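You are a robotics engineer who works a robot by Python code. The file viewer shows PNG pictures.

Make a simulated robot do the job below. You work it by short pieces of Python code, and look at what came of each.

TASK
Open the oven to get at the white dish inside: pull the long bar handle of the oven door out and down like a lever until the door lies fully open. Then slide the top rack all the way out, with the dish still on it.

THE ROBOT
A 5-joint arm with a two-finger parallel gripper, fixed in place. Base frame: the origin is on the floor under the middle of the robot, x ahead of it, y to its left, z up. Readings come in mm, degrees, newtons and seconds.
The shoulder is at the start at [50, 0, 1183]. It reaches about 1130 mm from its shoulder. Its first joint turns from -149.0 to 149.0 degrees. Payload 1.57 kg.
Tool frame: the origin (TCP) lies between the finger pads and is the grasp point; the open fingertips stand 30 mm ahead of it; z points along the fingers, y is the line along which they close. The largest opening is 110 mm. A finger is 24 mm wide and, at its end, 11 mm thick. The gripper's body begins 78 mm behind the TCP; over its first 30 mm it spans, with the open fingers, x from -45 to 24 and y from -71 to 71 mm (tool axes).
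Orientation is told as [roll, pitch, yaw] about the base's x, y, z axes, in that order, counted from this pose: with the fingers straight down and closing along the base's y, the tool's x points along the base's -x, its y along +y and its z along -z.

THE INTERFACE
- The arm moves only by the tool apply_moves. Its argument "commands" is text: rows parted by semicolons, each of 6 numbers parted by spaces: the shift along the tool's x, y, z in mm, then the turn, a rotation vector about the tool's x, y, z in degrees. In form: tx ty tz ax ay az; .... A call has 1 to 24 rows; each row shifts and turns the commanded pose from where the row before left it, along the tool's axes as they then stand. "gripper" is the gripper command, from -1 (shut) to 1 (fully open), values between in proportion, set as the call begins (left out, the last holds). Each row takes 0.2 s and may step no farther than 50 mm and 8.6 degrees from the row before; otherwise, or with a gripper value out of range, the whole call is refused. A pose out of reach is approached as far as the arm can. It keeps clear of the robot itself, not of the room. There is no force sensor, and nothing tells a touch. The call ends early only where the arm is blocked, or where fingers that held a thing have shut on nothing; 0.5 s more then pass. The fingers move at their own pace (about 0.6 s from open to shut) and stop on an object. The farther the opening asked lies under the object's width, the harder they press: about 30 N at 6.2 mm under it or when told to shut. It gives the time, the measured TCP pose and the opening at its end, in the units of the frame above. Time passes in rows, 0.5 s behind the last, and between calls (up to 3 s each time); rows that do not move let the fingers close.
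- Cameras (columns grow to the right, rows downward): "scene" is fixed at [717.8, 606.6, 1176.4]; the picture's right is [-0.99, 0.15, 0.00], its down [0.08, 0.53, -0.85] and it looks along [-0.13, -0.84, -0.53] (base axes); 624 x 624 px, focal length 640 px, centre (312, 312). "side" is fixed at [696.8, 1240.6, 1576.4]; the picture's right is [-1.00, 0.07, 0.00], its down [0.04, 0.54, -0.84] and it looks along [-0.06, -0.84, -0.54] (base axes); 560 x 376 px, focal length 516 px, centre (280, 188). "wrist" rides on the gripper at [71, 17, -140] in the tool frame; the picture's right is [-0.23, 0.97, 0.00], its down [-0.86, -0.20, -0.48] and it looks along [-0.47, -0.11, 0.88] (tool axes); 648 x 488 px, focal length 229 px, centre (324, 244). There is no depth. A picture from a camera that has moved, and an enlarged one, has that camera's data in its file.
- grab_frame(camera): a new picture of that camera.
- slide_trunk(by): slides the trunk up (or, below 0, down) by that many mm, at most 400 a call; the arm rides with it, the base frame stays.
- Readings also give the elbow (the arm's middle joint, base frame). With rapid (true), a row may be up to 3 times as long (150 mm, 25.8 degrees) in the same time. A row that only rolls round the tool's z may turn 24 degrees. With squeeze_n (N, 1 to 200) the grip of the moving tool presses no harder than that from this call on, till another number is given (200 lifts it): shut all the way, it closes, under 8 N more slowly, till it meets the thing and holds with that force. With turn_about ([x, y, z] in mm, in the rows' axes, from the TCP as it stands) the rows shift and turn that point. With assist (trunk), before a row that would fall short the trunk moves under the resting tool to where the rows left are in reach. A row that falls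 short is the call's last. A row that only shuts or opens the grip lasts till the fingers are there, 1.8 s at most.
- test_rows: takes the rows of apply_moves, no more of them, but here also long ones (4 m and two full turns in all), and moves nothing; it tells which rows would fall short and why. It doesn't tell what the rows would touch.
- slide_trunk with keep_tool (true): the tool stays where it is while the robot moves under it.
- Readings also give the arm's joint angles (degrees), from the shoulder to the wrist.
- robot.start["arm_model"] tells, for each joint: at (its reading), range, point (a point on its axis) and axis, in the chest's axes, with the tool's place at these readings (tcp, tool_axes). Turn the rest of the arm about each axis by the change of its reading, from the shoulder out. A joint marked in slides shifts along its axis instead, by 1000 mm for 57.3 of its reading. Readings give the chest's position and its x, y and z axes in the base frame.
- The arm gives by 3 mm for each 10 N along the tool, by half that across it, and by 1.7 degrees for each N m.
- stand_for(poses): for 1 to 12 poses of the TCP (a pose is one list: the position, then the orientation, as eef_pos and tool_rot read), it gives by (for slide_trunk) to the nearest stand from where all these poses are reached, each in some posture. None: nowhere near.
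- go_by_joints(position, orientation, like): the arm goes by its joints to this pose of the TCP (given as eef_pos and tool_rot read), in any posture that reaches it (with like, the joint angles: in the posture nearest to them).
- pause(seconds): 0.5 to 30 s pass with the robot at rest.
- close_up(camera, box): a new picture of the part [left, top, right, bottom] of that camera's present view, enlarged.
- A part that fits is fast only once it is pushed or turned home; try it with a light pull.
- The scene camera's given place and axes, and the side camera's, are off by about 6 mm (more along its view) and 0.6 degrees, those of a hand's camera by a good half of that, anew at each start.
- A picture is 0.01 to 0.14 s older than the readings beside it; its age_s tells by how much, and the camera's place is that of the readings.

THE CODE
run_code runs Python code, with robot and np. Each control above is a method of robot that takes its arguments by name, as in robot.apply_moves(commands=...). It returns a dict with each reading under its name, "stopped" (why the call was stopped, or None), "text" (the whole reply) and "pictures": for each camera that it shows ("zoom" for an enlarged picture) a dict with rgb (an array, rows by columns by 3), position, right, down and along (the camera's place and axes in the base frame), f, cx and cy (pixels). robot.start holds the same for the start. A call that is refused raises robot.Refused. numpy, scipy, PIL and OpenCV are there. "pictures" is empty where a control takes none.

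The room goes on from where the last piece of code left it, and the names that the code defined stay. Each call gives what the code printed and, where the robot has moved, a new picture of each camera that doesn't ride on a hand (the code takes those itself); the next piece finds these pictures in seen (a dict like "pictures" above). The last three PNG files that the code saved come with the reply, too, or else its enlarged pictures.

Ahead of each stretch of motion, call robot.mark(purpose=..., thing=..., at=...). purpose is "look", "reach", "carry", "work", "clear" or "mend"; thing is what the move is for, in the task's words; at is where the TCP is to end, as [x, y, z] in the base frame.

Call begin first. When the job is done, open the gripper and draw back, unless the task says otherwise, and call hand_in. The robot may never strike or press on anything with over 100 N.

Request:
begin()

```text
The code runs in /workdir/runs/start0.
clock: 0.0
eef_pos: [679.7, 14.8, 944.5]
tool_rot: [0.0, 0.0, 0.1]
grip_width: 109.9
joint angles: [-1.4, 0.0, 0.0, 6.3, 0.0, -90.0, 1.4]
elbow: [581.6, 11.1, 1183.4]
trunk travel left (down, up): [-678.0, 292.0]
chest position: [-0.2, -0.6, 1183.5]
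chest axes: [[1.0, 0.0, -0.0001], [0.0, 1.0, 0.0], [0.0001, 0.0, 1.0]]
at 0 s; pictures: scene, side
```

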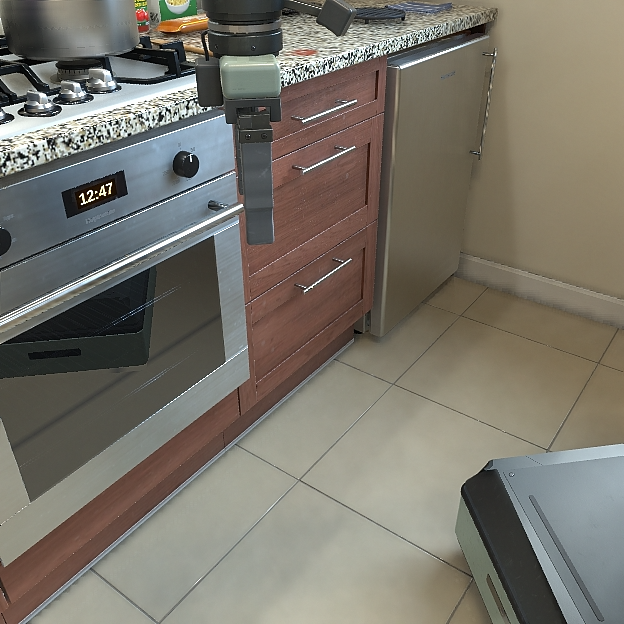

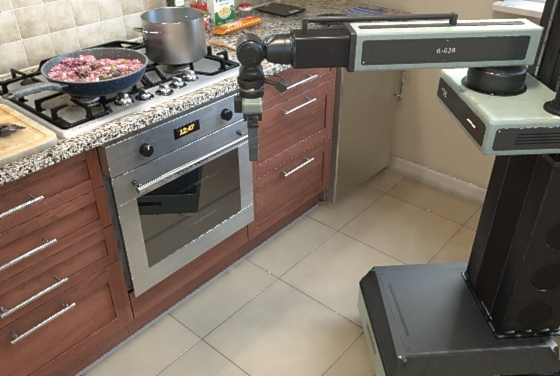

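```python
import json
s=robot.start
for k,v in s.items():
    if k!='pictures': print(k, v)
for k,v in s['pictures'].items():
    print(k,{a:b for a,b in v.items() if a!='rgb'})
r=robot.grab_frame(camera='wrist')
print(r['text'])
from PIL import Image
w=r['pictures']['wrist']
print({a:b for a,b in w.items() if a!='rgb'})
Image.fromarray(w['rgb']).resize((1296,976),Image.LANCZOS).save('w0.png')
```

```text
stopped None
text clock: 0.0
eef_pos: [679.7, 14.8, 944.5]
tool_rot: [0.0, 0.0, 0.1]
grip_width: 109.9
joint angles: [-1.4, 0.0, 0.0, 6.3, 0.0, -90.0, 1.4]
elbow: [581.6, 11.1, 1183.4]
trunk travel left (down, up): [-678.0, 292.0]
chest position: [-0.2, -0.6, 1183.5]
chest axes: [[1.0, 0.0, -0.0001], [0.0, 1.0, 0.0], [0.0001, 0.0, 1.0]]
clock 0.0
eef_pos [679.7, 14.8, 944.5]
tool_rot [0.0, 0.0, 0.1]
grip_width 109.9
joint angles [-1.4, 0.0, 0.0, 6.3, 0.0, -90.0, 1.4]
elbow [581.6, 11.1, 1183.4]
trunk travel left (down, up) [-678.0, 292.0]
chest position [-0.2, -0.6, 1183.5]
chest axes [[1.0, 0.0, -0.0001], [0.0, 1.0, 0.0], [0.0001, 0.0, 1.0]]
arm_model {'at': [-1.37, 0.01, 0.0, 6.33, 0.0, -90.0, 1.36], 'range': [[-147.0, 147.0], [0.0, 0.0], [0.0, 0.0], [0.0, 22.0], [-164.0, 164.0], [-115.0, 115.0], [-172.0, 172.0]], 'point': [[49.9, 0.0, -109.8], [49.9, 0.0, 0.2], [449.8, 9.5, 0.2], [580.2, 12.6, 0.2], [580.2, 12.6, 0.2], [680.2, 15.0, 0.2], [680.2, 15.0, -64.8]], 'axis': [[0.0001, 0.0, -1.0], [0.0, 0.0, 0.0], [0.0, 0.0, 0.0], [0.9997, 0.0239, 0.0001], [0.9997, 0.0239, 0.0001], [0.0239, -0.9997, 0.0], [0.0001, 0.0, -1.0]], 'slides': [False, False, False, True, False, False, False], 'tcp': [680.2, 15.0, -237.8], 'tool_axes': [[-1.0, -0.0001, -0.0001], [-0.0001, 1.0, 0.0], [0.0001, 0.0, -1.0]]}
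scene {'position': array([ 717.8,  606.6, 1176.4]), 'right': array([-0.9882,  0.153 ,  0.    ]), 'down': array([ 0.0814,  0.526 , -0.8466]), 'along': array([-0.1295, -0.8366, -0.5322]), 'f': 640.0, 'cx': 312.0, 'cy': 312.0, 'age_s': 0.13}
wrist {'position': array([ 608.4,   31.5, 1085.7]), 'right': array([ 2.274e-01,  9.738e-01, -5.000e-04]), 'down': array([ 0.8555, -0.1995,  0.4779]), 'along': array([ 0.4652, -0.1091, -0.8784]), 'f': 229.1, 'cx': 324.0, 'cy': 244.0, 'age_s': 0.107}
side {'position': array([ 696.8, 1240.6, 1576.4]), 'right': array([-0.9975,  0.0702,  0.    ]), 'down': array([ 0.0379,  0.539 , -0.8414]), 'along': array([-0.059 , -0.8393, -0.5404]), 'f': 516.5, 'cx': 280.0, 'cy': 188.0, 'age_s': 0.134}
taken
{'position': array([ 608.4,   31.5, 1085.7]), 'right': array([ 2.274e-01,  9.738e-01, -5.000e-04]), 'down': array([ 0.8555, -0.1995,  0.4779]), 'along': array([ 0.4652, -0.1091, -0.8784]), 'f': 229.1, 'cx': 324.0, 'cy': 244.0, 'age_s': 0.107}
at 0 s; pictures: w0.png
```

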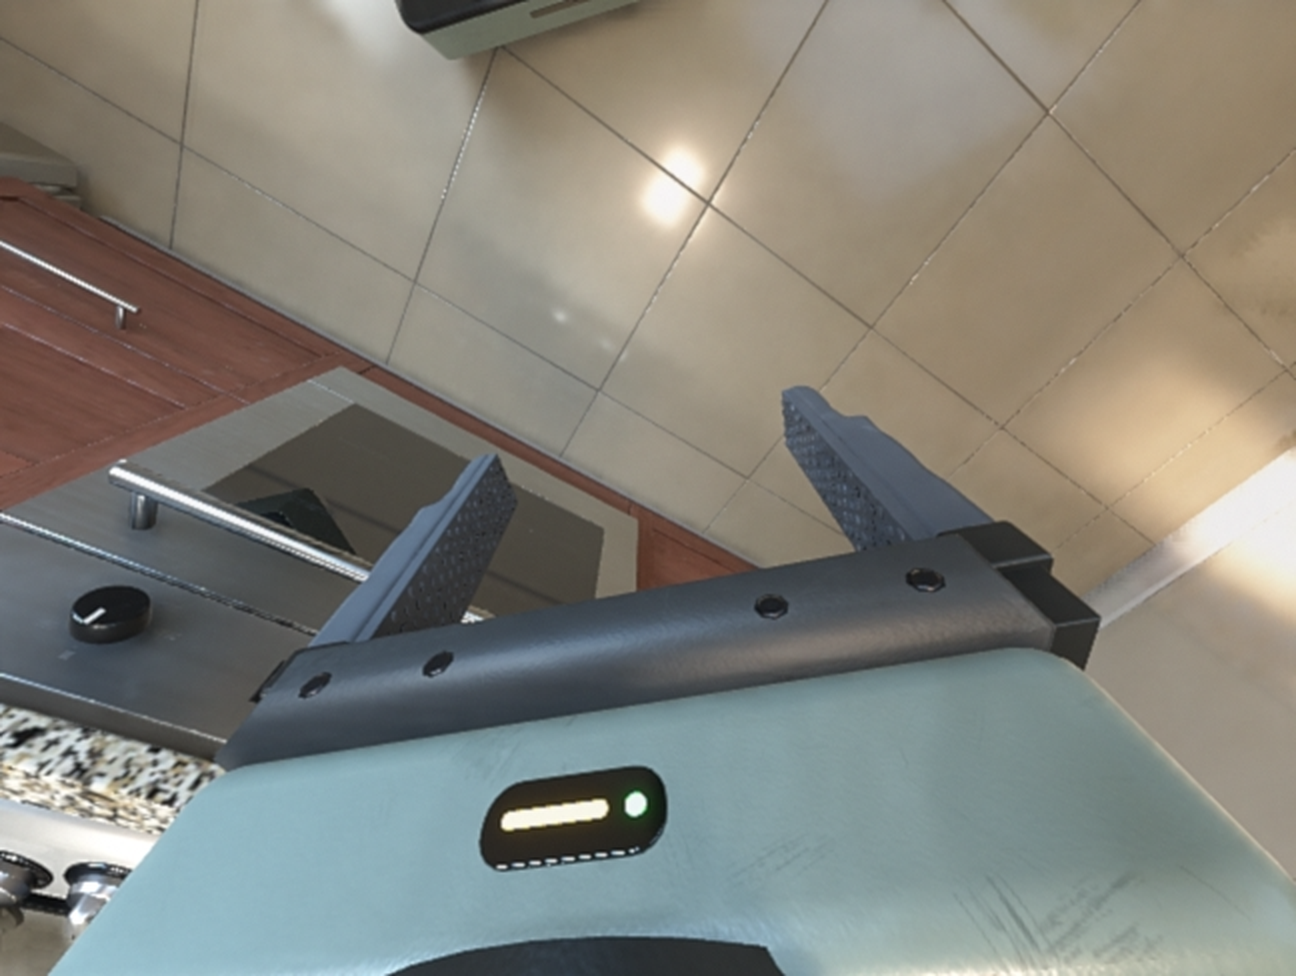

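```python
def zoom(cam,box,name):
    r=robot.close_up(camera=cam,box=box)
    p=r['pictures']['zoom']
    Image.fromarray(p['rgb']).save(name)
    print(name,p['rgb'].shape,{a:b for a,b in p.items() if a!='rgb'})
    return p
z1=zoom('side',[90,90,300,300],'z1.png')
z2=zoom('scene',[0,100,312,412],'z2.png')
z3=zoom('scene',[0,312,312,624],'z3.png')
```

```text
z1.png (376, 560, 3) {'position': array([ 696.8, 1240.6, 1576.4]), 'right': array([-0.9975,  0.0702,  0.    ]), 'down': array([ 0.0379,  0.539 , -0.8414]), 'along': array([-0.059 , -0.8393, -0.5404]), 'f': 924.8, 'cx': 432.2, 'cy': 175.5, 'age_s': 0.134}
z2.png (624, 624, 3) {'position': array([ 717.8,  606.6, 1176.4]), 'right': array([-0.9882,  0.153 ,  0.    ]), 'down': array([ 0.0814,  0.526 , -0.8466]), 'along': array([-0.1295, -0.8366, -0.5322]), 'f': 1279.9, 'cx': 624.0, 'cy': 424.0, 'age_s': 0.13}
z3.png (624, 624, 3) {'position': array([ 717.8,  606.6, 1176.4]), 'right': array([-0.9882,  0.153 ,  0.    ]), 'down': array([ 0.0814,  0.526 , -0.8466]), 'along': array([-0.1295, -0.8366, -0.5322]), 'f': 1279.9, 'cx': 624.0, 'cy': 0.0, 'age_s': 0.13}
at 0 s; pictures: z1.png, z2.png, z3.png
```

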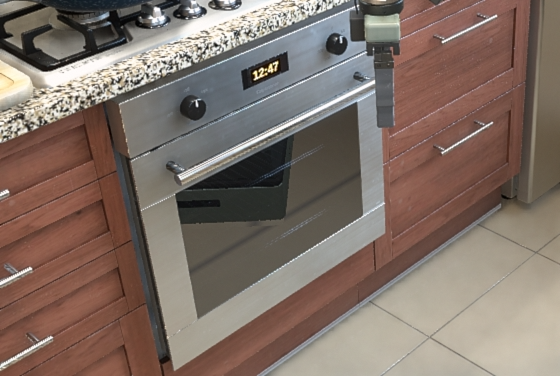

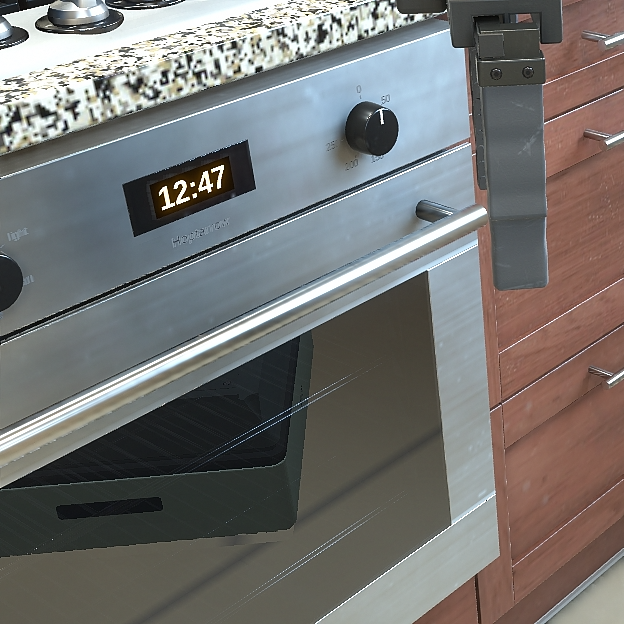

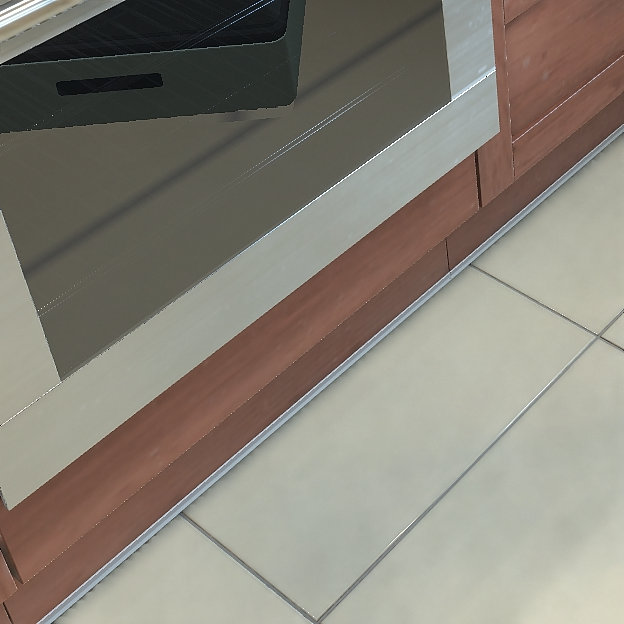

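```python
import cv2
def ray(p,u,v):
    d=np.array(p['along'])+np.array(p['right'])*(u-p['cx'])/p['f']+np.array(p['down'])*(v-p['cy'])/p['f']
    return np.array(p['position'],float),d/np.linalg.norm(d)
def tri(*rays):
    A=np.zeros((3,3));b=np.zeros(3)
    for o,d in rays:
        M=np.eye(3)-np.outer(d,d);A+=M;b+=M@o
    x=np.linalg.solve(A,b)
    return x,[round(float(np.linalg.norm(np.cross(x-o,d))),1) for o,d in rays]
def proj(p,X):
    d=np.array(X,float)-np.array(p['position'])
    z=d@np.array(p['along'])
    return np.array([p['cx']+p['f']*(d@np.array(p['right']))/z,p['cy']+p['f']*(d@np.array(p['down']))/z])
def onplane(r,P,n):
    o,d=r;n=np.array(n,float)
    return o+d*((np.array(P)-o)@n)/(d@n)
za=zoom('scene',[180,140,284,244],'z1.png')
zb=zoom('wrist',[20,160,200,330],'z2.png')
zc=zoom('side',[95,160,188,222],'z3.png')
```

```text
z1.png (624, 624, 3) {'position': array([ 717.8,  606.6, 1176.4]), 'right': array([-0.9882,  0.153 ,  0.    ]), 'down': array([ 0.0814,  0.526 , -0.8466]), 'along': array([-0.1295, -0.8366, -0.5322]), 'f': 3839.8, 'cx': 792.0, 'cy': 1032.0, 'age_s': 0.13}
z2.png (488, 648, 3) {'position': array([ 608.4,   31.5, 1085.7]), 'right': array([ 2.274e-01,  9.738e-01, -5.000e-04]), 'down': array([ 0.8555, -0.1995,  0.4779]), 'along': array([ 0.4652, -0.1091, -0.8784]), 'f': 657.8, 'cx': 930.1, 'cy': 241.1, 'age_s': 0.107}
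z3.png (376, 560, 3) {'position': array([ 696.8, 1240.6, 1576.4]), 'right': array([-0.9975,  0.0702,  0.    ]), 'down': array([ 0.0379,  0.539 , -0.8414]), 'along': array([-0.059 , -0.8393, -0.5404]), 'f': 3110.3, 'cx': 1114.0, 'cy': 169.9, 'age_s': 0.134}
at 0 s; pictures: z1.png, z2.png, z3.png
```

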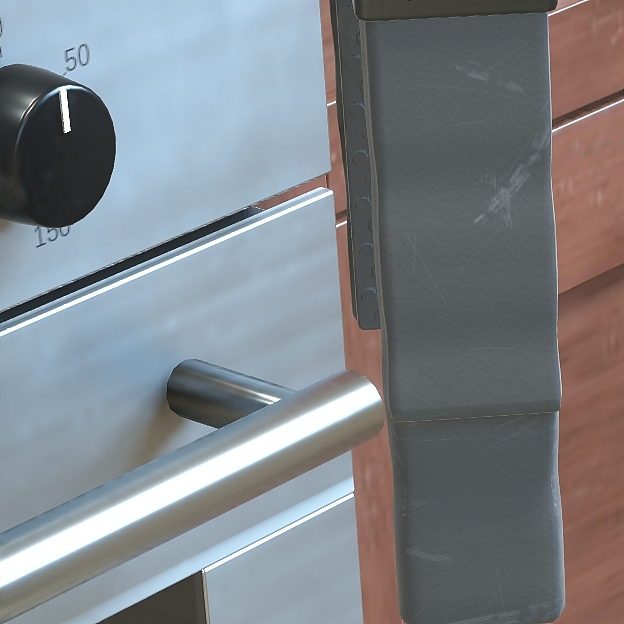

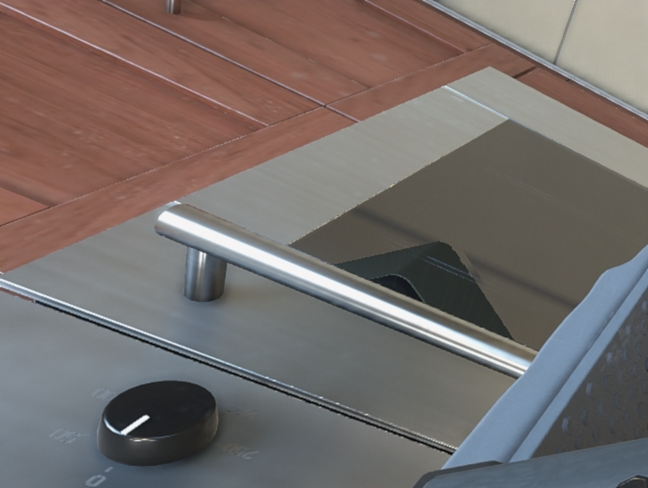

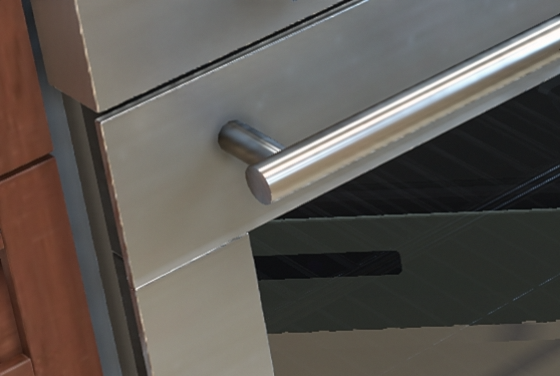

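```python
zd=zoom('side',[95,250,188,312],'z1.png')
ze=zoom('side',[200,185,293,247],'z2.png')
zf=zoom('side',[190,100,283,162],'z3.png')
```

```text
z1.png (376, 560, 3) {'position': array([ 696.8, 1240.6, 1576.4]), 'right': array([-0.9975,  0.0702,  0.    ]), 'down': array([ 0.0379,  0.539 , -0.8414]), 'along': array([-0.059 , -0.8393, -0.5404]), 'f': 3110.3, 'cx': 1114.0, 'cy': -372.0, 'age_s': 0.134}
z2.png (376, 560, 3) {'position': array([ 696.8, 1240.6, 1576.4]), 'right': array([-0.9975,  0.0702,  0.    ]), 'down': array([ 0.0379,  0.539 , -0.8414]), 'along': array([-0.059 , -0.8393, -0.5404]), 'f': 3110.3, 'cx': 481.7, 'cy': 19.4, 'age_s': 0.134}
z3.png (376, 560, 3) {'position': array([ 696.8, 1240.6, 1576.4]), 'right': array([-0.9975,  0.0702,  0.    ]), 'down': array([ 0.0379,  0.539 , -0.8414]), 'along': array([-0.059 , -0.8393, -0.5404]), 'f': 3110.3, 'cx': 541.9, 'cy': 531.2, 'age_s': 0.134}
at 0 s; pictures: z1.png, z2.png, z3.png
```

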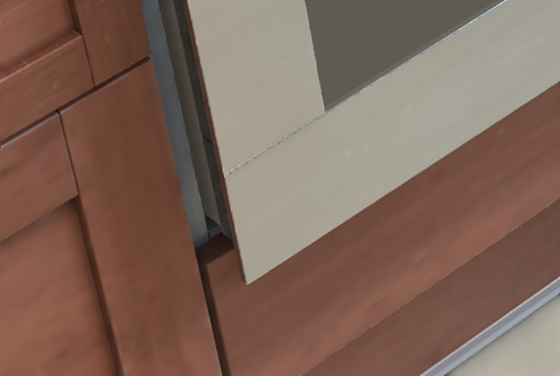

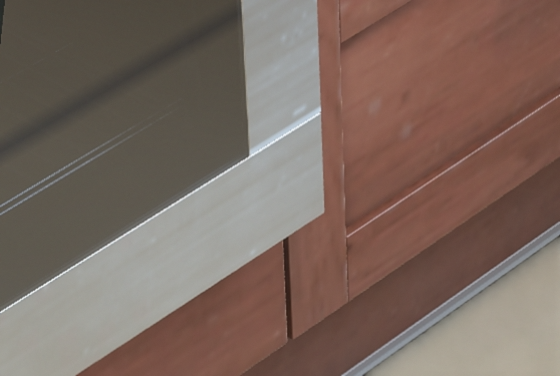

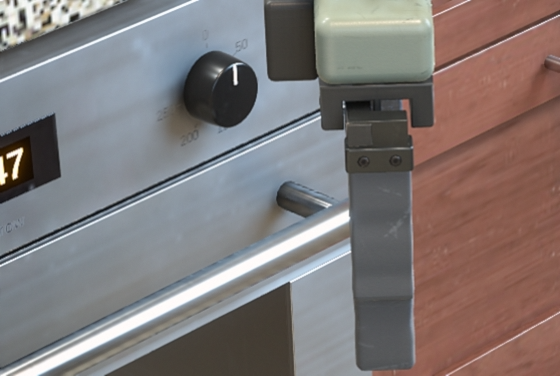

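```python
zg=zoom('scene',[190,320,294,424],'z4.png')
zh=zoom('scene',[0,490,104,594],'z5.png')
zi=zoom('wrist',[260,210,400,316],'z6.png')
```

```text
z4.png (624, 624, 3) {'position': array([ 717.8,  606.6, 1176.4]), 'right': array([-0.9882,  0.153 ,  0.    ]), 'down': array([ 0.0814,  0.526 , -0.8466]), 'along': array([-0.1295, -0.8366, -0.5322]), 'f': 3839.8, 'cx': 732.0, 'cy': -48.0, 'age_s': 0.13}
z5.png (624, 624, 3) {'position': array([ 717.8,  606.6, 1176.4]), 'right': array([-0.9882,  0.153 ,  0.    ]), 'down': array([ 0.0814,  0.526 , -0.8466]), 'along': array([-0.1295, -0.8366, -0.5322]), 'f': 3839.8, 'cx': 1872.0, 'cy': -1068.0, 'age_s': 0.13}
z6.png (488, 648, 3) {'position': array([ 608.4,   31.5, 1085.7]), 'right': array([ 2.274e-01,  9.738e-01, -5.000e-04]), 'down': array([ 0.8555, -0.1995,  0.4779]), 'along': array([ 0.4652, -0.1091, -0.8784]), 'f': 1055.0, 'cx': 296.4, 'cy': 156.5, 'age_s': 0.107}
at 0 s; pictures: z4.png, z5.png, z6.png
```

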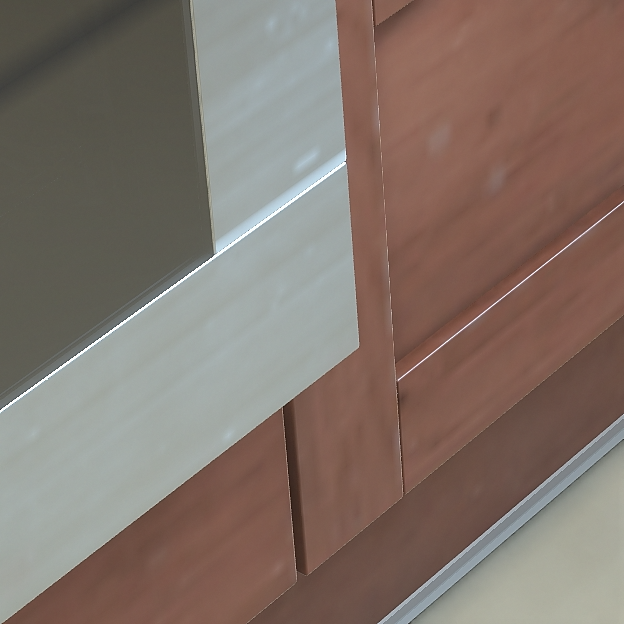

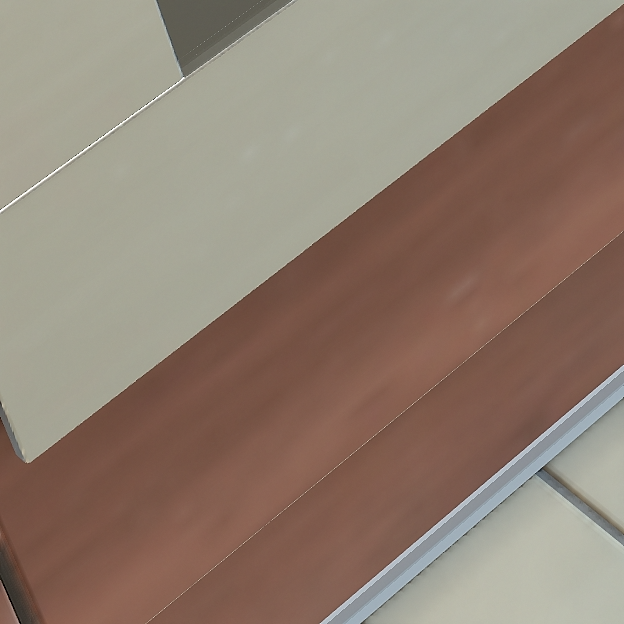

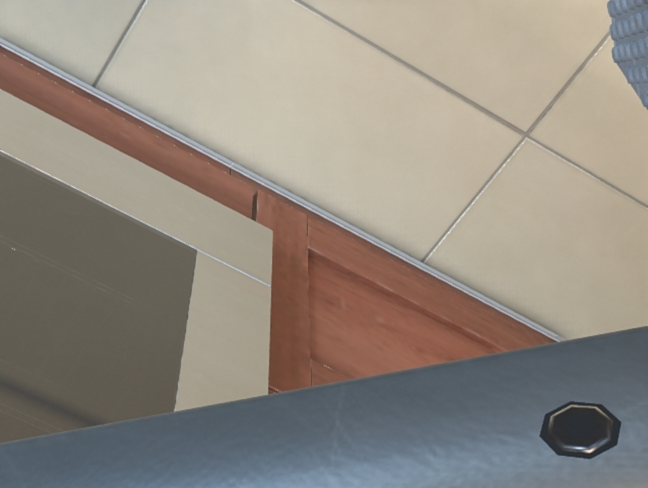

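```python
S0=s['pictures']['scene'];D0=s['pictures']['side'];W0=w
obs={
'BR':[('scene',zg,359,347),('side',ze,324,213),('wrist',zb,490,67)],
'BL':[('scene',zh,28,463),('side',zd,247,284),('wrist',zi,273,231)],
'gBR':[('scene',zg,216,255),('side',ze,249,157),('wrist',zb,509,119)],
'gBL':[('scene',zh,184,77),('side',zd,326,112),('wrist',zi,196,249)],
'gTR':[('scene',za,204,571),('side',zf,291,283)],
'postR':[('scene',za,188,389),('side',zf,289,196),('wrist',zb,203,291)],
'endR':[('scene',za,360,404),('wrist',zb,166,219)],
'knob':[('scene',za,67,132),('side',zf,236,85),('wrist',zb,148,417)],
'tile1':[('scene',z3,317,622),('wrist',W0,599/2,390/2)],
'tile2':[('scene',z3,597,335),('wrist',W0,415/2,283/2)],
}
for k,o in obs.items():
    x,e=tri(*[ray(p,u,v) for c,p,u,v in o]);print(k,x.round(1),e)
```

```text
BR [ 681.  -538.   279.7] [6.1, 5.4, 3.3]
BL [1105.5 -107.9  281.6] [4.7, 3.4, 1.9]
gBR [ 730.8 -488.2  365.2] [5.8, 5.1, 2.7]
gBL [1056.4 -158.6  365.8] [4.7, 3.4, 1.9]
gTR [ 729.7 -327.5  740.7] [0.3, 0.3]
postR [ 730.8 -488.6  720.7] [4.7, 4.9, 1.7]
endR [ 679.9 -468.2  724.9] [2.1, 2.1]
knob [ 757.  -427.7  823.5] [3.6, 4.8, 1.6]
tile1 [ 896.1 -157.1    7.2] [4.0, 4.0]
tile2 [ 579.6 -474.2   15.1] [3.8, 3.8]
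at 0 s; pictures: none, as the robot has not moved
```

```python
zj=zoom('scene',[210,190,314,294],'z1.png')
zk=zoom('wrist',[170,70,400,243],'z2.png')
zl=zoom('side',[150,190,430,376],'z3.png')
```

```text
z1.png (624, 624, 3) {'position': array([ 717.8,  606.6, 1176.4]), 'right': array([-0.9882,  0.153 ,  0.    ]), 'down': array([ 0.0814,  0.526 , -0.8466]), 'along': array([-0.1295, -0.8366, -0.5322]), 'f': 3839.8, 'cx': 612.0, 'cy': 732.0, 'age_s': 0.13}
z2.png (488, 648, 3) {'position': array([ 608.4,   31.5, 1085.7]), 'right': array([ 2.274e-01,  9.738e-01, -5.000e-04]), 'down': array([ 0.8555, -0.1995,  0.4779]), 'along': array([ 0.4652, -0.1091, -0.8784]), 'f': 645.6, 'cx': 433.9, 'cy': 490.5, 'age_s': 0.107}
z3.png (376, 560, 3) {'position': array([ 696.8, 1240.6, 1576.4]), 'right': array([-0.9975,  0.0702,  0.    ]), 'down': array([ 0.0379,  0.539 , -0.8414]), 'along': array([-0.059 , -0.8393, -0.5404]), 'f': 1033.1, 'cx': 260.0, 'cy': 0.0, 'age_s': 0.134}
at 0 s; pictures: z1.png, z2.png, z3.png
```

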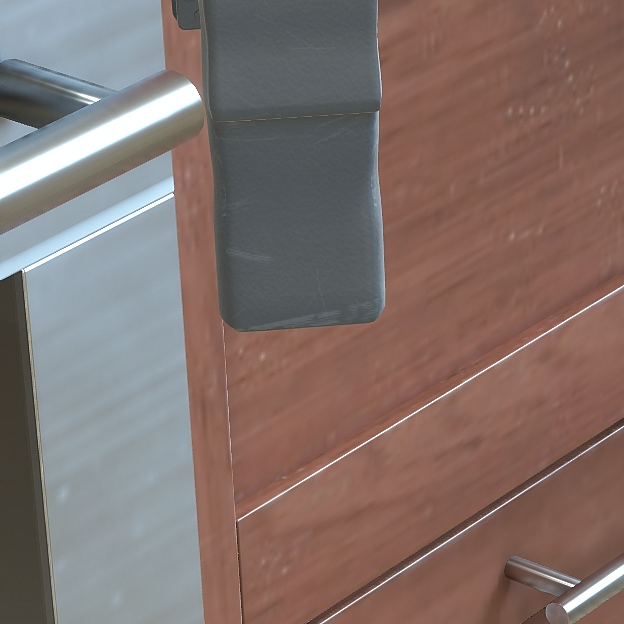

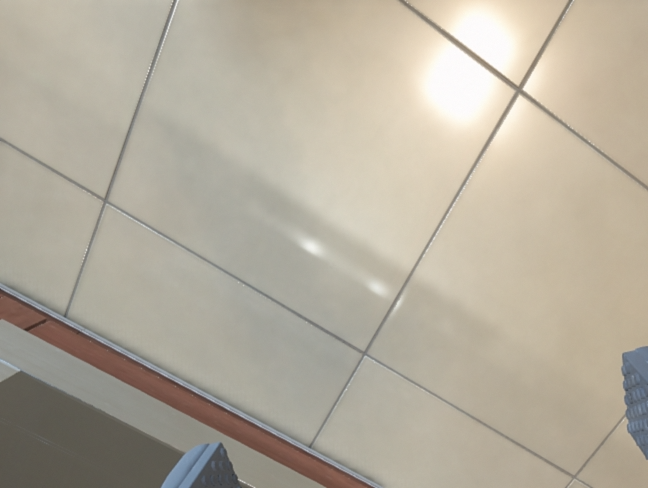

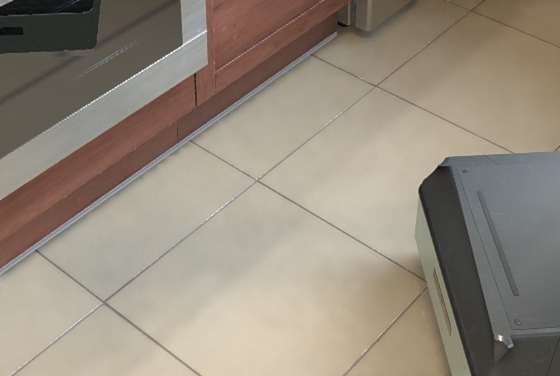

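```python
from scipy.spatial.transform import Rotation as Rot
from scipy.optimize import least_squares
def corr(p,c):
    q=dict(p);B=np.array([p['right'],p['down'],p['along']]).T
    U,_,Vt=np.linalg.svd(B);B=U@Vt
    q['position']=np.array(p['position'])+B@c[:3]
    B2=B@Rot.from_rotvec(np.radians(c[3:6])).as_matrix()
    q['right'],q['down'],q['along']=B2.T
    return q
names=['ox','oy','yaw','hw','zb','zt','gw','gzb','gzt','pw','hz','hd','hl','ka','kd','kz','ta','td','tp']
x0=dict(ox=893,oy=-323,yaw=45.3,hw=300,zb=280,zt=770,gw=232,gzb=365,gzt=665,pw=232,hz=721,hd=45,hl=255,ka=-170,kd=22,kz=823,ta=120,td=115,tp=455)
def frame(m):
    y=np.radians(m['yaw']);a=np.array([np.cos(y),np.sin(y),0]);n=np.array([-np.sin(y),np.cos(y),0])
    return np.array([m['ox'],m['oy'],0]),a,n
def pts(m):
    O,a,n=frame(m);Z=np.array([0,0,1.])
    P=lambda A,N,z:O+a*A+n*N+Z*z
    return dict(BR=P(-m['hw'],0,m['zb']),BL=P(m['hw'],0,m['zb']),TR=P(-m['hw'],0,m['zt']),TL=P(m['hw'],0,m['zt']),
      gBR=P(-m['gw'],0,m['gzb']),gBL=P(m['gw'],0,m['gzb']),gTR=P(-m['gw'],0,m['gzt']),gTL=P(m['gw'],0,m['gzt']),
      postR=P(-m['pw'],0,m['hz']),postL=P(m['pw'],0,m['hz']),endR=P(-m['hl'],m['hd'],m['hz']),endL=P(m['hl'],m['hd'],m['hz']),
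      knob=P(m['ka'],m['kd'],m['kz']),tile1=P(m['ta'],m['td'],0),tile2=P(m['ta']-m['tp'],m['td'],0),tile3=P(m['ta']-2*m['tp'],m['td'],0),
      tile0=P(m['ta']+m['tp'],m['td'],0),tile11=P(m['ta'],m['td']+m['tp'],0),tile01=P(m['ta']+m['tp'],m['td']+m['tp'],0),tile02=P(m['ta']+m['tp'],m['td']+2*m['tp'],0),
      tip=np.array([679.7,14.8+55+9,915.5]))
obs['gTR']=[('scene',za,204,571),('side',zf,291,283)]
obs['gTL']=[('side',zc,247,233)]
obs['TL']=[('side',zc,102,122)]
obs['TR']=[('scene',za,332,191)]
obs['postL']=[('side',zc,231,136)]
obs['endL']=[('side',zc,259,184)]
obs['tile1']=[('scene',z3,317,622),('wrist',zk,365,353),('side',zl,104,302)]
obs['tile2']=[('scene',z3,597,335),('wrist',zk,105,201),('side',zl,258,180)]
obs['tile3']=[('scene',S0,393.5,384),('wrist',W0,183/2,146/2),('side',zl,376,86)]
obs['tile0']=[('wrist',zi,526,135)]
obs['tile11']=[('wrist',zk,520,90)]
obs['tile01']=[('wrist',W0,872/2,327/2)]
obs['tile02']=[('wrist',W0,1048/2,112/2)]
obs['tip']=[('scene',zj,305,327),('side',zf,386,370)]
cams=['scene','side','wrist']
def res(x,show=False):
    m=dict(zip(names,x));C={c:x[len(names)+6*i:len(names)+6*i+6] for i,c in enumerate(cams)}
    P=pts(m);out=[]
    for k,o in obs.items():
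        for c,p,u,v in o:
            e=(proj(corr(p,C[c]),P[k])-[u,v])
            sg=1.5 if k!='tip' else 8
            if k.startswith(('post','end')): sg=3
            if p is W0 or p is S0: sg=0.7
            if show: print(k,c,e.round(1))
            out+=list(e/sg)
    for c in cams:
        f=0.55 if c=='wrist' else 1
        out+=list(C[c]/(f*np.array([4,4,8,.4,.4,.4])))
    return np.array(out)
sol=least_squares(res,np.r_[[x0[k] for k in names],np.zeros(18)])
res(sol.x,True)
M=dict(zip(names,sol.x));CC={c:sol.x[len(names)+6*i:len(names)+6*i+6] for i,c in enumerate(cams)}
sd=np.sqrt(np.diag(np.linalg.inv(sol.jac.T@sol.jac)))
for i,k in enumerate(names):print(k,round(M[k],1),round(sd[i],1))
print({c:v.round(2) for c,v in CC.items()})
```

```text
BR scene [0.1 0.2]
BR side [0.3 0.1]
BR wrist [-0.3 -0.3]
BL scene [ 0.4 -0.6]
BL side [0.2 0.4]
BL wrist [-0.7 -0.1]
gBR scene [-0.9  0.2]
gBR side [ 0.9 -0.1]
gBR wrist [-0.5 -0.4]
gBL scene [-0.3  0.4]
gBL side [-1.1 -0.1]
gBL wrist [0.8 0.9]
gTR scene [-0.4  0.3]
gTR side [-0.1 -0.2]
postR scene [-0.8 -1.5]
postR side [-2.1 -0.9]
postR wrist [-1.6  1. ]
endR scene [-0.3  0.3]
endR wrist [ 3.2 -1.3]
knob scene [-0.3 -0.4]
knob side [-0.   0.3]
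knob wrist [ 0.  -0.8]
tile1 scene [ 0.7 -0.1]
tile1 wrist [-0.2  0.9]
tile1 side [ 0.2 -0.7]
tile2 scene [1.4 0.7]
tile2 wrist [0.6 0.5]
tile2 side [-0.9  0.3]
gTL side [ 1.8 -0.6]
TL side [-0.3 -0. ]
TR scene [ 1.1 -0. ]
postL side [-0.3 -0.5]
endL side [-2.6  2.4]
tile3 scene [-0.5  0.2]
tile3 wrist [-0.3 -0. ]
tile3 side [-0.2  0.3]
tile0 wrist [0.8 0.3]
tile11 wrist [-1.4 -0.3]
tile01 wrist [-0.2  0.4]
tile02 wrist [ 0.3 -0.3]
tip scene [2.9 0.8]
tip side [0.1 2.3]
ox 891.1 1.8
oy -315.3 2.9
yaw 45.0 0.1
hw 299.0 1.1
zb 287.4 2.4
zt 766.2 1.7
gw 229.6 0.8
gzb 372.5 2.1
gzt 665.3 1.7
pw 229.9 1.2
hz 725.7 1.7
hd 50.3 1.1
hl 250.5 1.3
ka -169.4 2.4
kd 25.1 2.7
kz 826.9 2.0
ta 119.5 1.3
td 106.7 2.0
tp 453.6 1.1
{'scene': array([ 2.99, -1.02, -2.58, -0.31,  0.02,  0.2 ]), 'side': array([-0.03,  0.06,  0.38,  0.12,  0.1 ,  0.09]), 'wrist': array([ 0.25, -1.01,  2.56, -0.16,  0.14,  0.07])}
at 0 s; pictures: none, as the robot has not moved
```

```python
for c in ['0 0 50 0 0 0','0 0 100 0 0 0;0 0 100 0 0 0;0 0 100 0 0 0','0 0 600 0 0 0;0 0 60 0 0 0;0 0 15 0 0 0;0 0 15 0 0 0;0 0 30 0 0 0']:
    r=robot.test_rows(commands=c);print(r['text']);print({k:v for k,v in r.items() if k not in('text','pictures')})
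O,A,N=frame(M);Z=np.array([0,0,1.])
def loc(X):
    d=np.array(X)-O;return np.array([d@A,d@N,d[2]])
def glob(a,n,z):return O+A*a+N*n+Z*z
def cray(c,p,u,v):return ray(corr(p,CC[c]),u,v)
print(loc([50,0,1183]))
zm=zoom('scene',[416,416,624,624],'z1.png')
zn=zoom('side',[200,0,560,242],'z2.png')
zo=zoom('side',[215,25,345,170],'z3.png')
```

```text
would fall short: row 1 (row 1: the arm can't take that pose from this posture; short by 49.0 mm and 0.0 degrees; the last pose is in reach with the trunk moved by -50.0 mm; with assist the robot looks for a place from which the rows are in reach)
{'stopped': None, 'would fall short': "row 1 (row 1: the arm can't take that pose from this posture; short by 49.0 mm and 0.0 degrees; the last pose is in reach with the trunk moved by -50.0 mm; with assist the robot looks for a place from which the rows are in reach)"}
would fall short: row 1, 2, 3 (row 1: the arm can't take that pose from this posture; short by 99.0 mm and 0.0 degrees; the last pose is in reach with the trunk moved by -300.0 mm; with assist the robot looks for a place from which the rows are in reach)
{'stopped': None, 'would fall short': "row 1, 2, 3 (row 1: the arm can't take that pose from this posture; short by 99.0 mm and 0.0 degrees; the last pose is in reach with the trunk moved by -300.0 mm; with assist the robot looks for a place from which the rows are in reach)"}
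would fall short: row 1, 2, 3, 4, 5 (row 1: the arm can't take that pose from this posture; short by 599.0 mm and 0.0 degrees; no clear posture reaches the last pose from here; with assist the robot looks for a place from which the rows are in reach)
{'stopped': None, 'would fall short': "row 1, 2, 3, 4, 5 (row 1: the arm can't take that pose from this posture; short by 599.0 mm and 0.0 degrees; no clear posture reaches the last pose from here; with assist the robot looks for a place from which the rows are in reach)"}
[-371.58969551  817.80761879 1183.        ]
z1.png (624, 624, 3) {'position': array([ 717.8,  606.6, 1176.4]), 'right': array([-0.9882,  0.153 ,  0.    ]), 'down': array([ 0.0814,  0.526 , -0.8466]), 'along': array([-0.1295, -0.8366, -0.5322]), 'f': 1919.9, 'cx': -312.0, 'cy': -312.0, 'age_s': 0.13}
z2.png (376, 560, 3) {'position': array([ 696.8, 1240.6, 1576.4]), 'right': array([-0.9975,  0.0702,  0.    ]), 'down': array([ 0.0379,  0.539 , -0.8414]), 'along': array([-0.059 , -0.8393, -0.5404]), 'f': 802.5, 'cx': 125.0, 'cy': 292.1, 'age_s': 0.134}
z3.png (376, 560, 3) {'position': array([ 696.8, 1240.6, 1576.4]), 'right': array([-0.9975,  0.0702,  0.    ]), 'down': array([ 0.0379,  0.539 , -0.8414]), 'along': array([-0.059 , -0.8393, -0.5404]), 'f': 1339.4, 'cx': 280.0, 'cy': 422.7, 'age_s': 0.134}
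at 0 s; pictures: scene, side, z1.png, z2.png, z3.png
```

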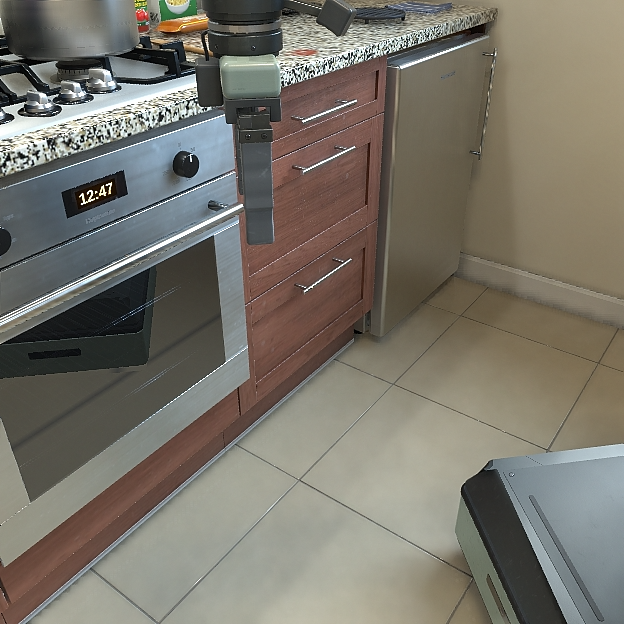

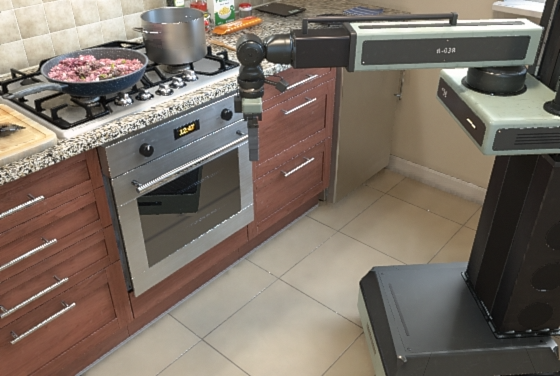

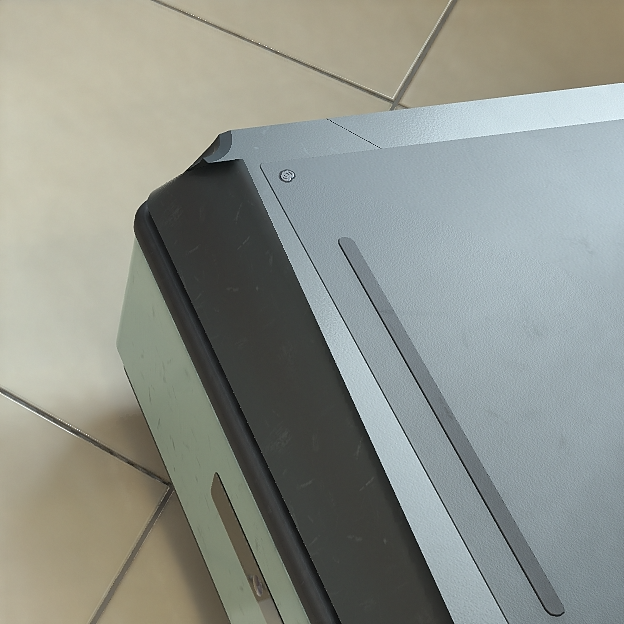

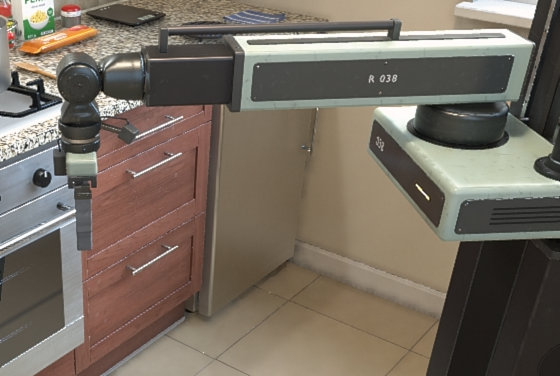

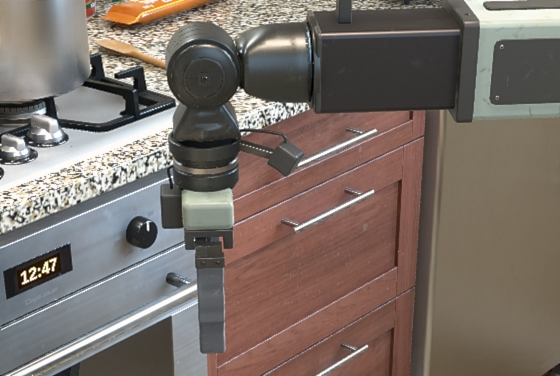

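```python
print('base corner',tri(cray('scene',zm,230,132),cray('side',zl,447,157)))
R0=np.diag([-1.,1,-1])
LT=238.0
def Rof(rpy): return Rot.from_euler('xyz',rpy,degrees=True).as_matrix()@R0
def rpy(R): return Rot.from_matrix(R@R0.T).as_euler('xyz',degrees=True)
def Rphi(phi,yaw=0):
    p=np.radians(phi);z=-N*np.cos(p)-Z*np.sin(p);x=-A
    return Rot.from_euler('z',yaw,degrees=True).as_matrix()@np.array([x,np.cross(z,x),z]).T
def ik(P,R):
    Wc=P-LT*R[:,2];d=Wc[:2]-[50,0];h=np.arctan2(d[1],d[0]);rad=np.linalg.norm(d)
    Rl=Rot.from_euler('z',-h).as_matrix()@R;z=Rl[:,2]
    q6=-np.arccos(z[0]);q5=np.arctan2(z[1],-z[2])
    Rb=Rot.from_euler('x',q5).as_matrix()@Rot.from_rotvec(np.array([0,-1,0])*(q6+np.pi/2)).as_matrix()@R0
    E=Rb.T@Rl;q7=np.arctan2(E[1,0],E[0,0])
    return np.round([-np.degrees(h),rad,np.degrees(q5),np.degrees(q6),np.degrees(q7),Wc[2]],1)
def rows(P,R,poses):
    out=[]
    for P2,R2 in poses:
        out.append(np.r_[R.T@(P2-P),np.degrees(Rot.from_matrix(R.T@R2).as_rotvec())]);P,R=P2,R2
    out=np.array(out)
    print('rows',len(out),'max step',np.linalg.norm(out[:,:3],axis=1).max().round(1),np.linalg.norm(out[:,3:],axis=1).max().round(2))
    return '; '.join(' '.join('%.3f'%v for v in r) for r in out)
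print(ik(np.array(s['eef_pos']),Rof(s['tool_rot'])))
HN,HZ=-15.,298.
def doorpt(n,z,th):
    t=np.radians(th);dn,dz=n-HN,z-HZ
    return HN+dn*np.cos(t)+dz*np.sin(t),HZ-dn*np.sin(t)+dz*np.cos(t)
def bar(th): return doorpt(M['hd'],M['hz'],th)
def aim(a,n,z,H,ahead=0):
    phi=np.degrees(np.arcsin((H-z)/(LT+ahead)));R=Rphi(phi)
    return glob(a,n,z)-ahead*R[:,2],R,phi
AG=160;H=512
for th in [0,5,10,15,20,30,40,50,60,65,70,72,74]:
    P,R,phi=aim(AG,*bar(th),H);print(th,np.round(bar(th)),round(phi,1),round(phi+th,1),ik(P,R))
print(robot.test_rows(commands='0 0 -50 0 0 0')['text'])
for d in [2,3,4,6,-2,-3,-4,-6]: print(d,robot.test_rows(commands='0 0 %d 0 0 0'%d)['text'][:140])
```

```text
base corner (array([ 239.33467837, -208.56982483,  280.77230183]), [0.4, 0.4])
[  -1.3  629.9    0.   -90.     1.2 1182.5]
0 [ 50. 726.] -63.9 -63.9 [   6.3  849.6 -162.9  -69.9   48.2  512. ]
5 [ 87. 718.] -60.1 -55.1 [   4.   810.6 -159.4  -67.9   44.9  512. ]
10 [124. 708.] -55.4 -45.4 [   1.4  771.4 -154.6  -65.7   40.9  512. ]
15 [159. 694.] -50.0 -35.0 [  -1.4  733.9 -148.7  -63.7   36.1  512. ]
20 [193. 678.] -44.1 -24.1 [  -4.5  699.2 -141.9  -62.2   30.7  512. ]
30 [255. 636.] -31.3 -1.3 [ -11.   641.5 -126.3  -61.4   19.4  512. ]
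40 [310. 584.] -17.5 22.5 [ -17.2  601.3 -109.7  -63.5    9.   512. ]
50 [355. 523.] -2.6 47.4 [-22.  577.4 -92.9 -67.    1.1 512. ]
60 [388. 455.] 13.8 73.8 [-24.5 567.5 -75.3 -70.1  -5.1 512. ]
65 [400. 420.] 22.8 87.8 [-24.6 567.4 -65.8 -71.2  -8.2 512. ]
70 [409. 383.] 32.8 102.8 [-23.6 571.1 -55.3 -72.1 -12.  512. ]
72 [412. 368.] 37.2 109.2 [-22.9 573.9 -50.7 -72.5 -13.8 512. ]
74 [414. 353.] 41.9 115.9 [-21.9 577.8 -45.7 -73.  -15.9 512. ]
would fall short: row 1 (row 1: the arm can't take that pose from this posture; short by 51.0 mm and 0.0 degrees; the last pose is in reach with the trunk moved by 50.0 mm; with assist the robot looks for a place from which the rows are in reach)
2 every row is in reach
3 every row is in reach
4 would fall short: row 1 (row 1: the arm can't take that pose from this posture; short by 4.0 mm and 0.0 degrees; no clear posture reaches th
6 would fall short: row 1 (row 1: the arm can't take that pose from this posture; short by 6.0 mm and 0.0 degrees; no clear posture reaches th
-2 every row is in reach
-3 would fall short: row 1 (row 1: the arm can't take that pose from this posture; short by 3.0 mm and 0.0 degrees; no clear posture reaches th
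-4 would fall short: row 1 (row 1: the arm can't take that pose from this posture; short by 4.0 mm and 0.0 degrees; no clear posture reaches th
-6 would fall short: row 1 (row 1: the arm can't take that pose from this posture; short by 6.0 mm and 0.0 degrees; no clear posture reaches th
at 0 s; pictures: scene, side
```

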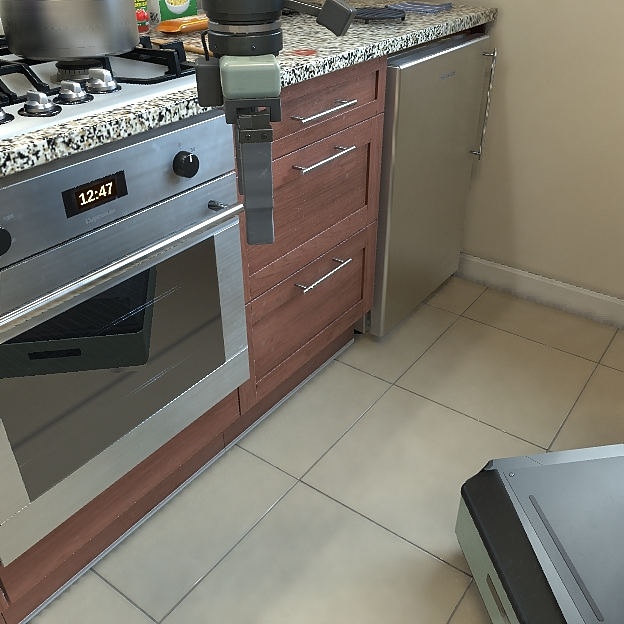

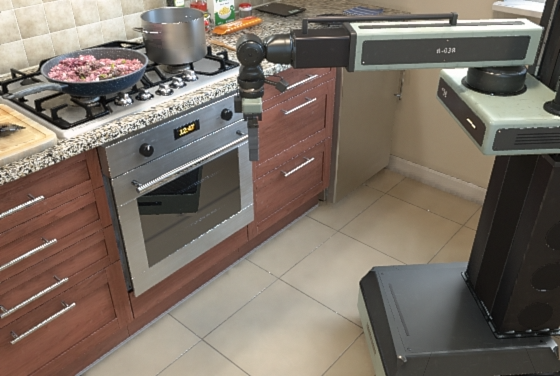

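```python
H=517
pl=[list(aim(AG,*bar(th),H)[0])+list(rpy(aim(AG,*bar(th),H)[1])) for th in [0,30,60,71]]
r=robot.stand_for(poses=[[float(v) for v in p] for p in pl]);print(r['text'])
robot.mark(purpose='reach',thing='long bar handle of the oven door',at=[float(v) for v in glob(AG,*bar(0))])
r=robot.slide_trunk(by=-400);print(r['text'])
if r['stopped'] is None:
    r=robot.slide_trunk(by=float(H-r['chest position'][2]));print(r['text'])
last=r
```

```text
by: None
clock: 4.9
eef_pos: [679.1, 14.2, 544.9]
tool_rot: [0.0, 0.0, 0.1]
grip_width: 109.9
joint angles: [-1.3, 0.0, 0.0, 6.3, 0.0, -90.0, 1.3]
elbow: [579.5, 10.6, 785.1]
trunk travel left (down, up): [-278.0, 692.0]
chest position: [0.5, 0.3, 783.9]
chest axes: [[1.0, 0.0, -0.0001], [0.0, 1.0, 0.0], [0.0001, 0.0, 1.0]]
clock: 8.3
eef_pos: [680.9, 14.5, 278.4]
tool_rot: [0.0, 0.0, 0.1]
grip_width: 109.9
joint angles: [-1.3, 0.0, 0.0, 6.3, 0.0, -90.0, 1.3]
elbow: [581.2, 12.1, 514.9]
trunk travel left (down, up): [-11.0, 959.0]
chest position: [1.2, -0.3, 516.1]
chest axes: [[1.0, 0.0, -0.0001], [0.0, 1.0, 0.0], [0.0001, 0.0, 1.0]]
at 8 s; pictures: scene, side
```

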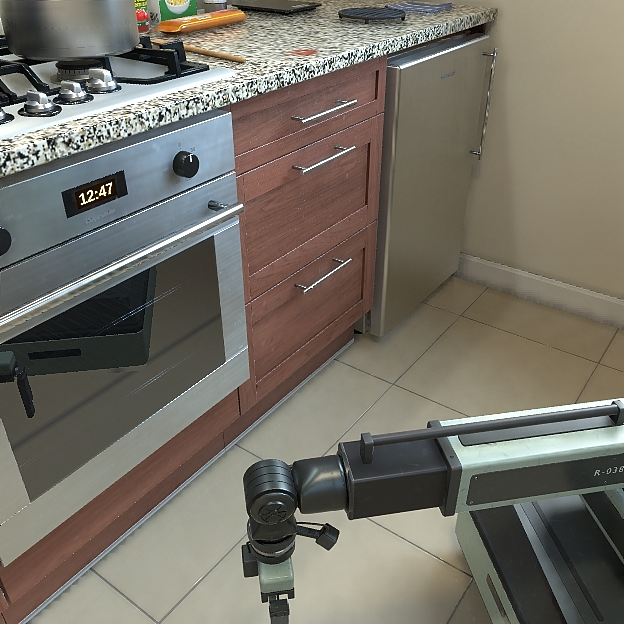

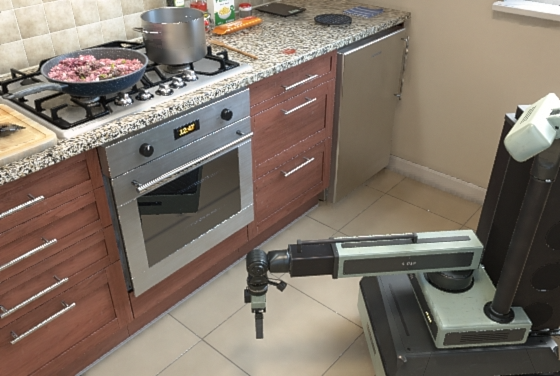

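```python
H=516.4
Pc=np.array([680.0,14.5,H-LT]);Rc=Rof([0,0,0.1])
Wl=loc(Pc-LT*Rc[:,2]);print(Wl)
Pm,Rm,phm=aim(AG,*bar(0),H,95);Wm=loc(Pm-LT*Rm[:,2]);print(Wm,phm)
yaw0=np.degrees(Rot.from_matrix(Rc@Rphi(90).T).as_rotvec())[2];print(yaw0)
app=[]
ts=np.cumsum([.5]+[1]*16+[.7]);ts/=ts[-1]
for t in ts:
    R=Rphi(90+(phm-90)*t,yaw0*(1-t));Wp=glob(*(Wl+(Wm-Wl)*t));app.append((Wp+LT*R[:,2],R))
for ah in [72,55]: app.append(aim(AG,*bar(0),H,ah)[:2])
for P,R in app: print(loc(P+30*R[:,2]).round(),ik(P,R))
cmd=rows(Pc,Rc,app);print(robot.test_rows(commands=cmd)['text'])
tst=app[3::4]+[aim(AG,*bar(th),H)[:2] for th in [0,5,10,15,20,25,30,35,40,45,50,55,60,65,70,72]]
print(robot.test_rows(commands=rows(Pc,Rc,tst))['text'])
```

```text
[ 84.03331866 382.47106054 516.4       ]
[160.         309.29213352 516.4       ] -38.93544631010567
-44.91412468424317
[ 74. 368. 249.] [-1.300e+00  6.332e+02 -3.700e+00 -9.000e+01 -1.000e-01  5.164e+02]
[ 56. 337. 254.] [ -1.3 639.4 -11.2 -89.5  -2.7 516.4]
[ 42. 304. 263.] [ -1.3 645.5 -18.7 -88.3  -5.  516.4]
[ 30. 271. 276.] [ -1.3 651.6 -26.  -86.5  -7.1 516.4]
[ 22. 239. 294.] [ -1.3 657.8 -33.3 -84.2  -8.8 516.4]
[ 19. 207. 315.] [ -1.3 663.9 -40.5 -81.4 -10.  516.4]
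[ 18. 177. 340.] [ -1.3 670.  -47.6 -78.2 -10.6 516.4]
[ 22. 149. 367.] [ -1.3 676.2 -54.8 -74.8 -10.5 516.4]
[ 29. 125. 398.] [ -1.3 682.3 -62.1 -71.3  -9.6 516.4]
[ 39. 104. 430.] [ -1.3 688.4 -69.6 -67.7  -8.  516.4]
[ 51.  87. 464.] [ -1.3 694.6 -77.5 -64.3  -5.5 516.4]
[ 66.  75. 499.] [ -1.3 700.7 -85.7 -61.2  -2.1 516.4]
[ 82.  68. 534.] [ -1.3 706.8 -94.3 -58.6   2.3 516.4]
[100.  66. 568.] [  -1.3  713.  -103.4  -56.7    7.5  516.4]
[117.  69. 602.] [  -1.3  719.1 -112.9  -55.5   13.4  516.4]
[134.  77. 635.] [  -1.3  725.2 -122.4  -55.4   19.9  516.4]
[150.  89. 665.] [  -1.3  731.4 -131.8  -56.2   26.5  516.4]
[160. 101. 685.] [  -1.3  735.6 -138.2  -57.5   31.   516.4]
[160.  81. 697.] [ 4.000e-01  7.569e+02 -1.425e+02 -5.830e+01  3.440e+01  5.164e+02]
[160.  68. 708.] [   1.6  773.9 -146.1  -59.4   37.1  516.4]
rows 20 max step 35.7 7.94
every row is in reach
rows 21 max step 141.0 31.71
would fall short: row 1, 2, 3, 4, 5, 6, 7, 8, 9, 10 (row 1: the arm can't take that pose from this posture; short by 104.0 mm and 26.0 degrees; another posture of the arm reaches the last pose; with assist the robot looks for a place from which the rows are in reach)
at 8 s; pictures: scene, side
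```

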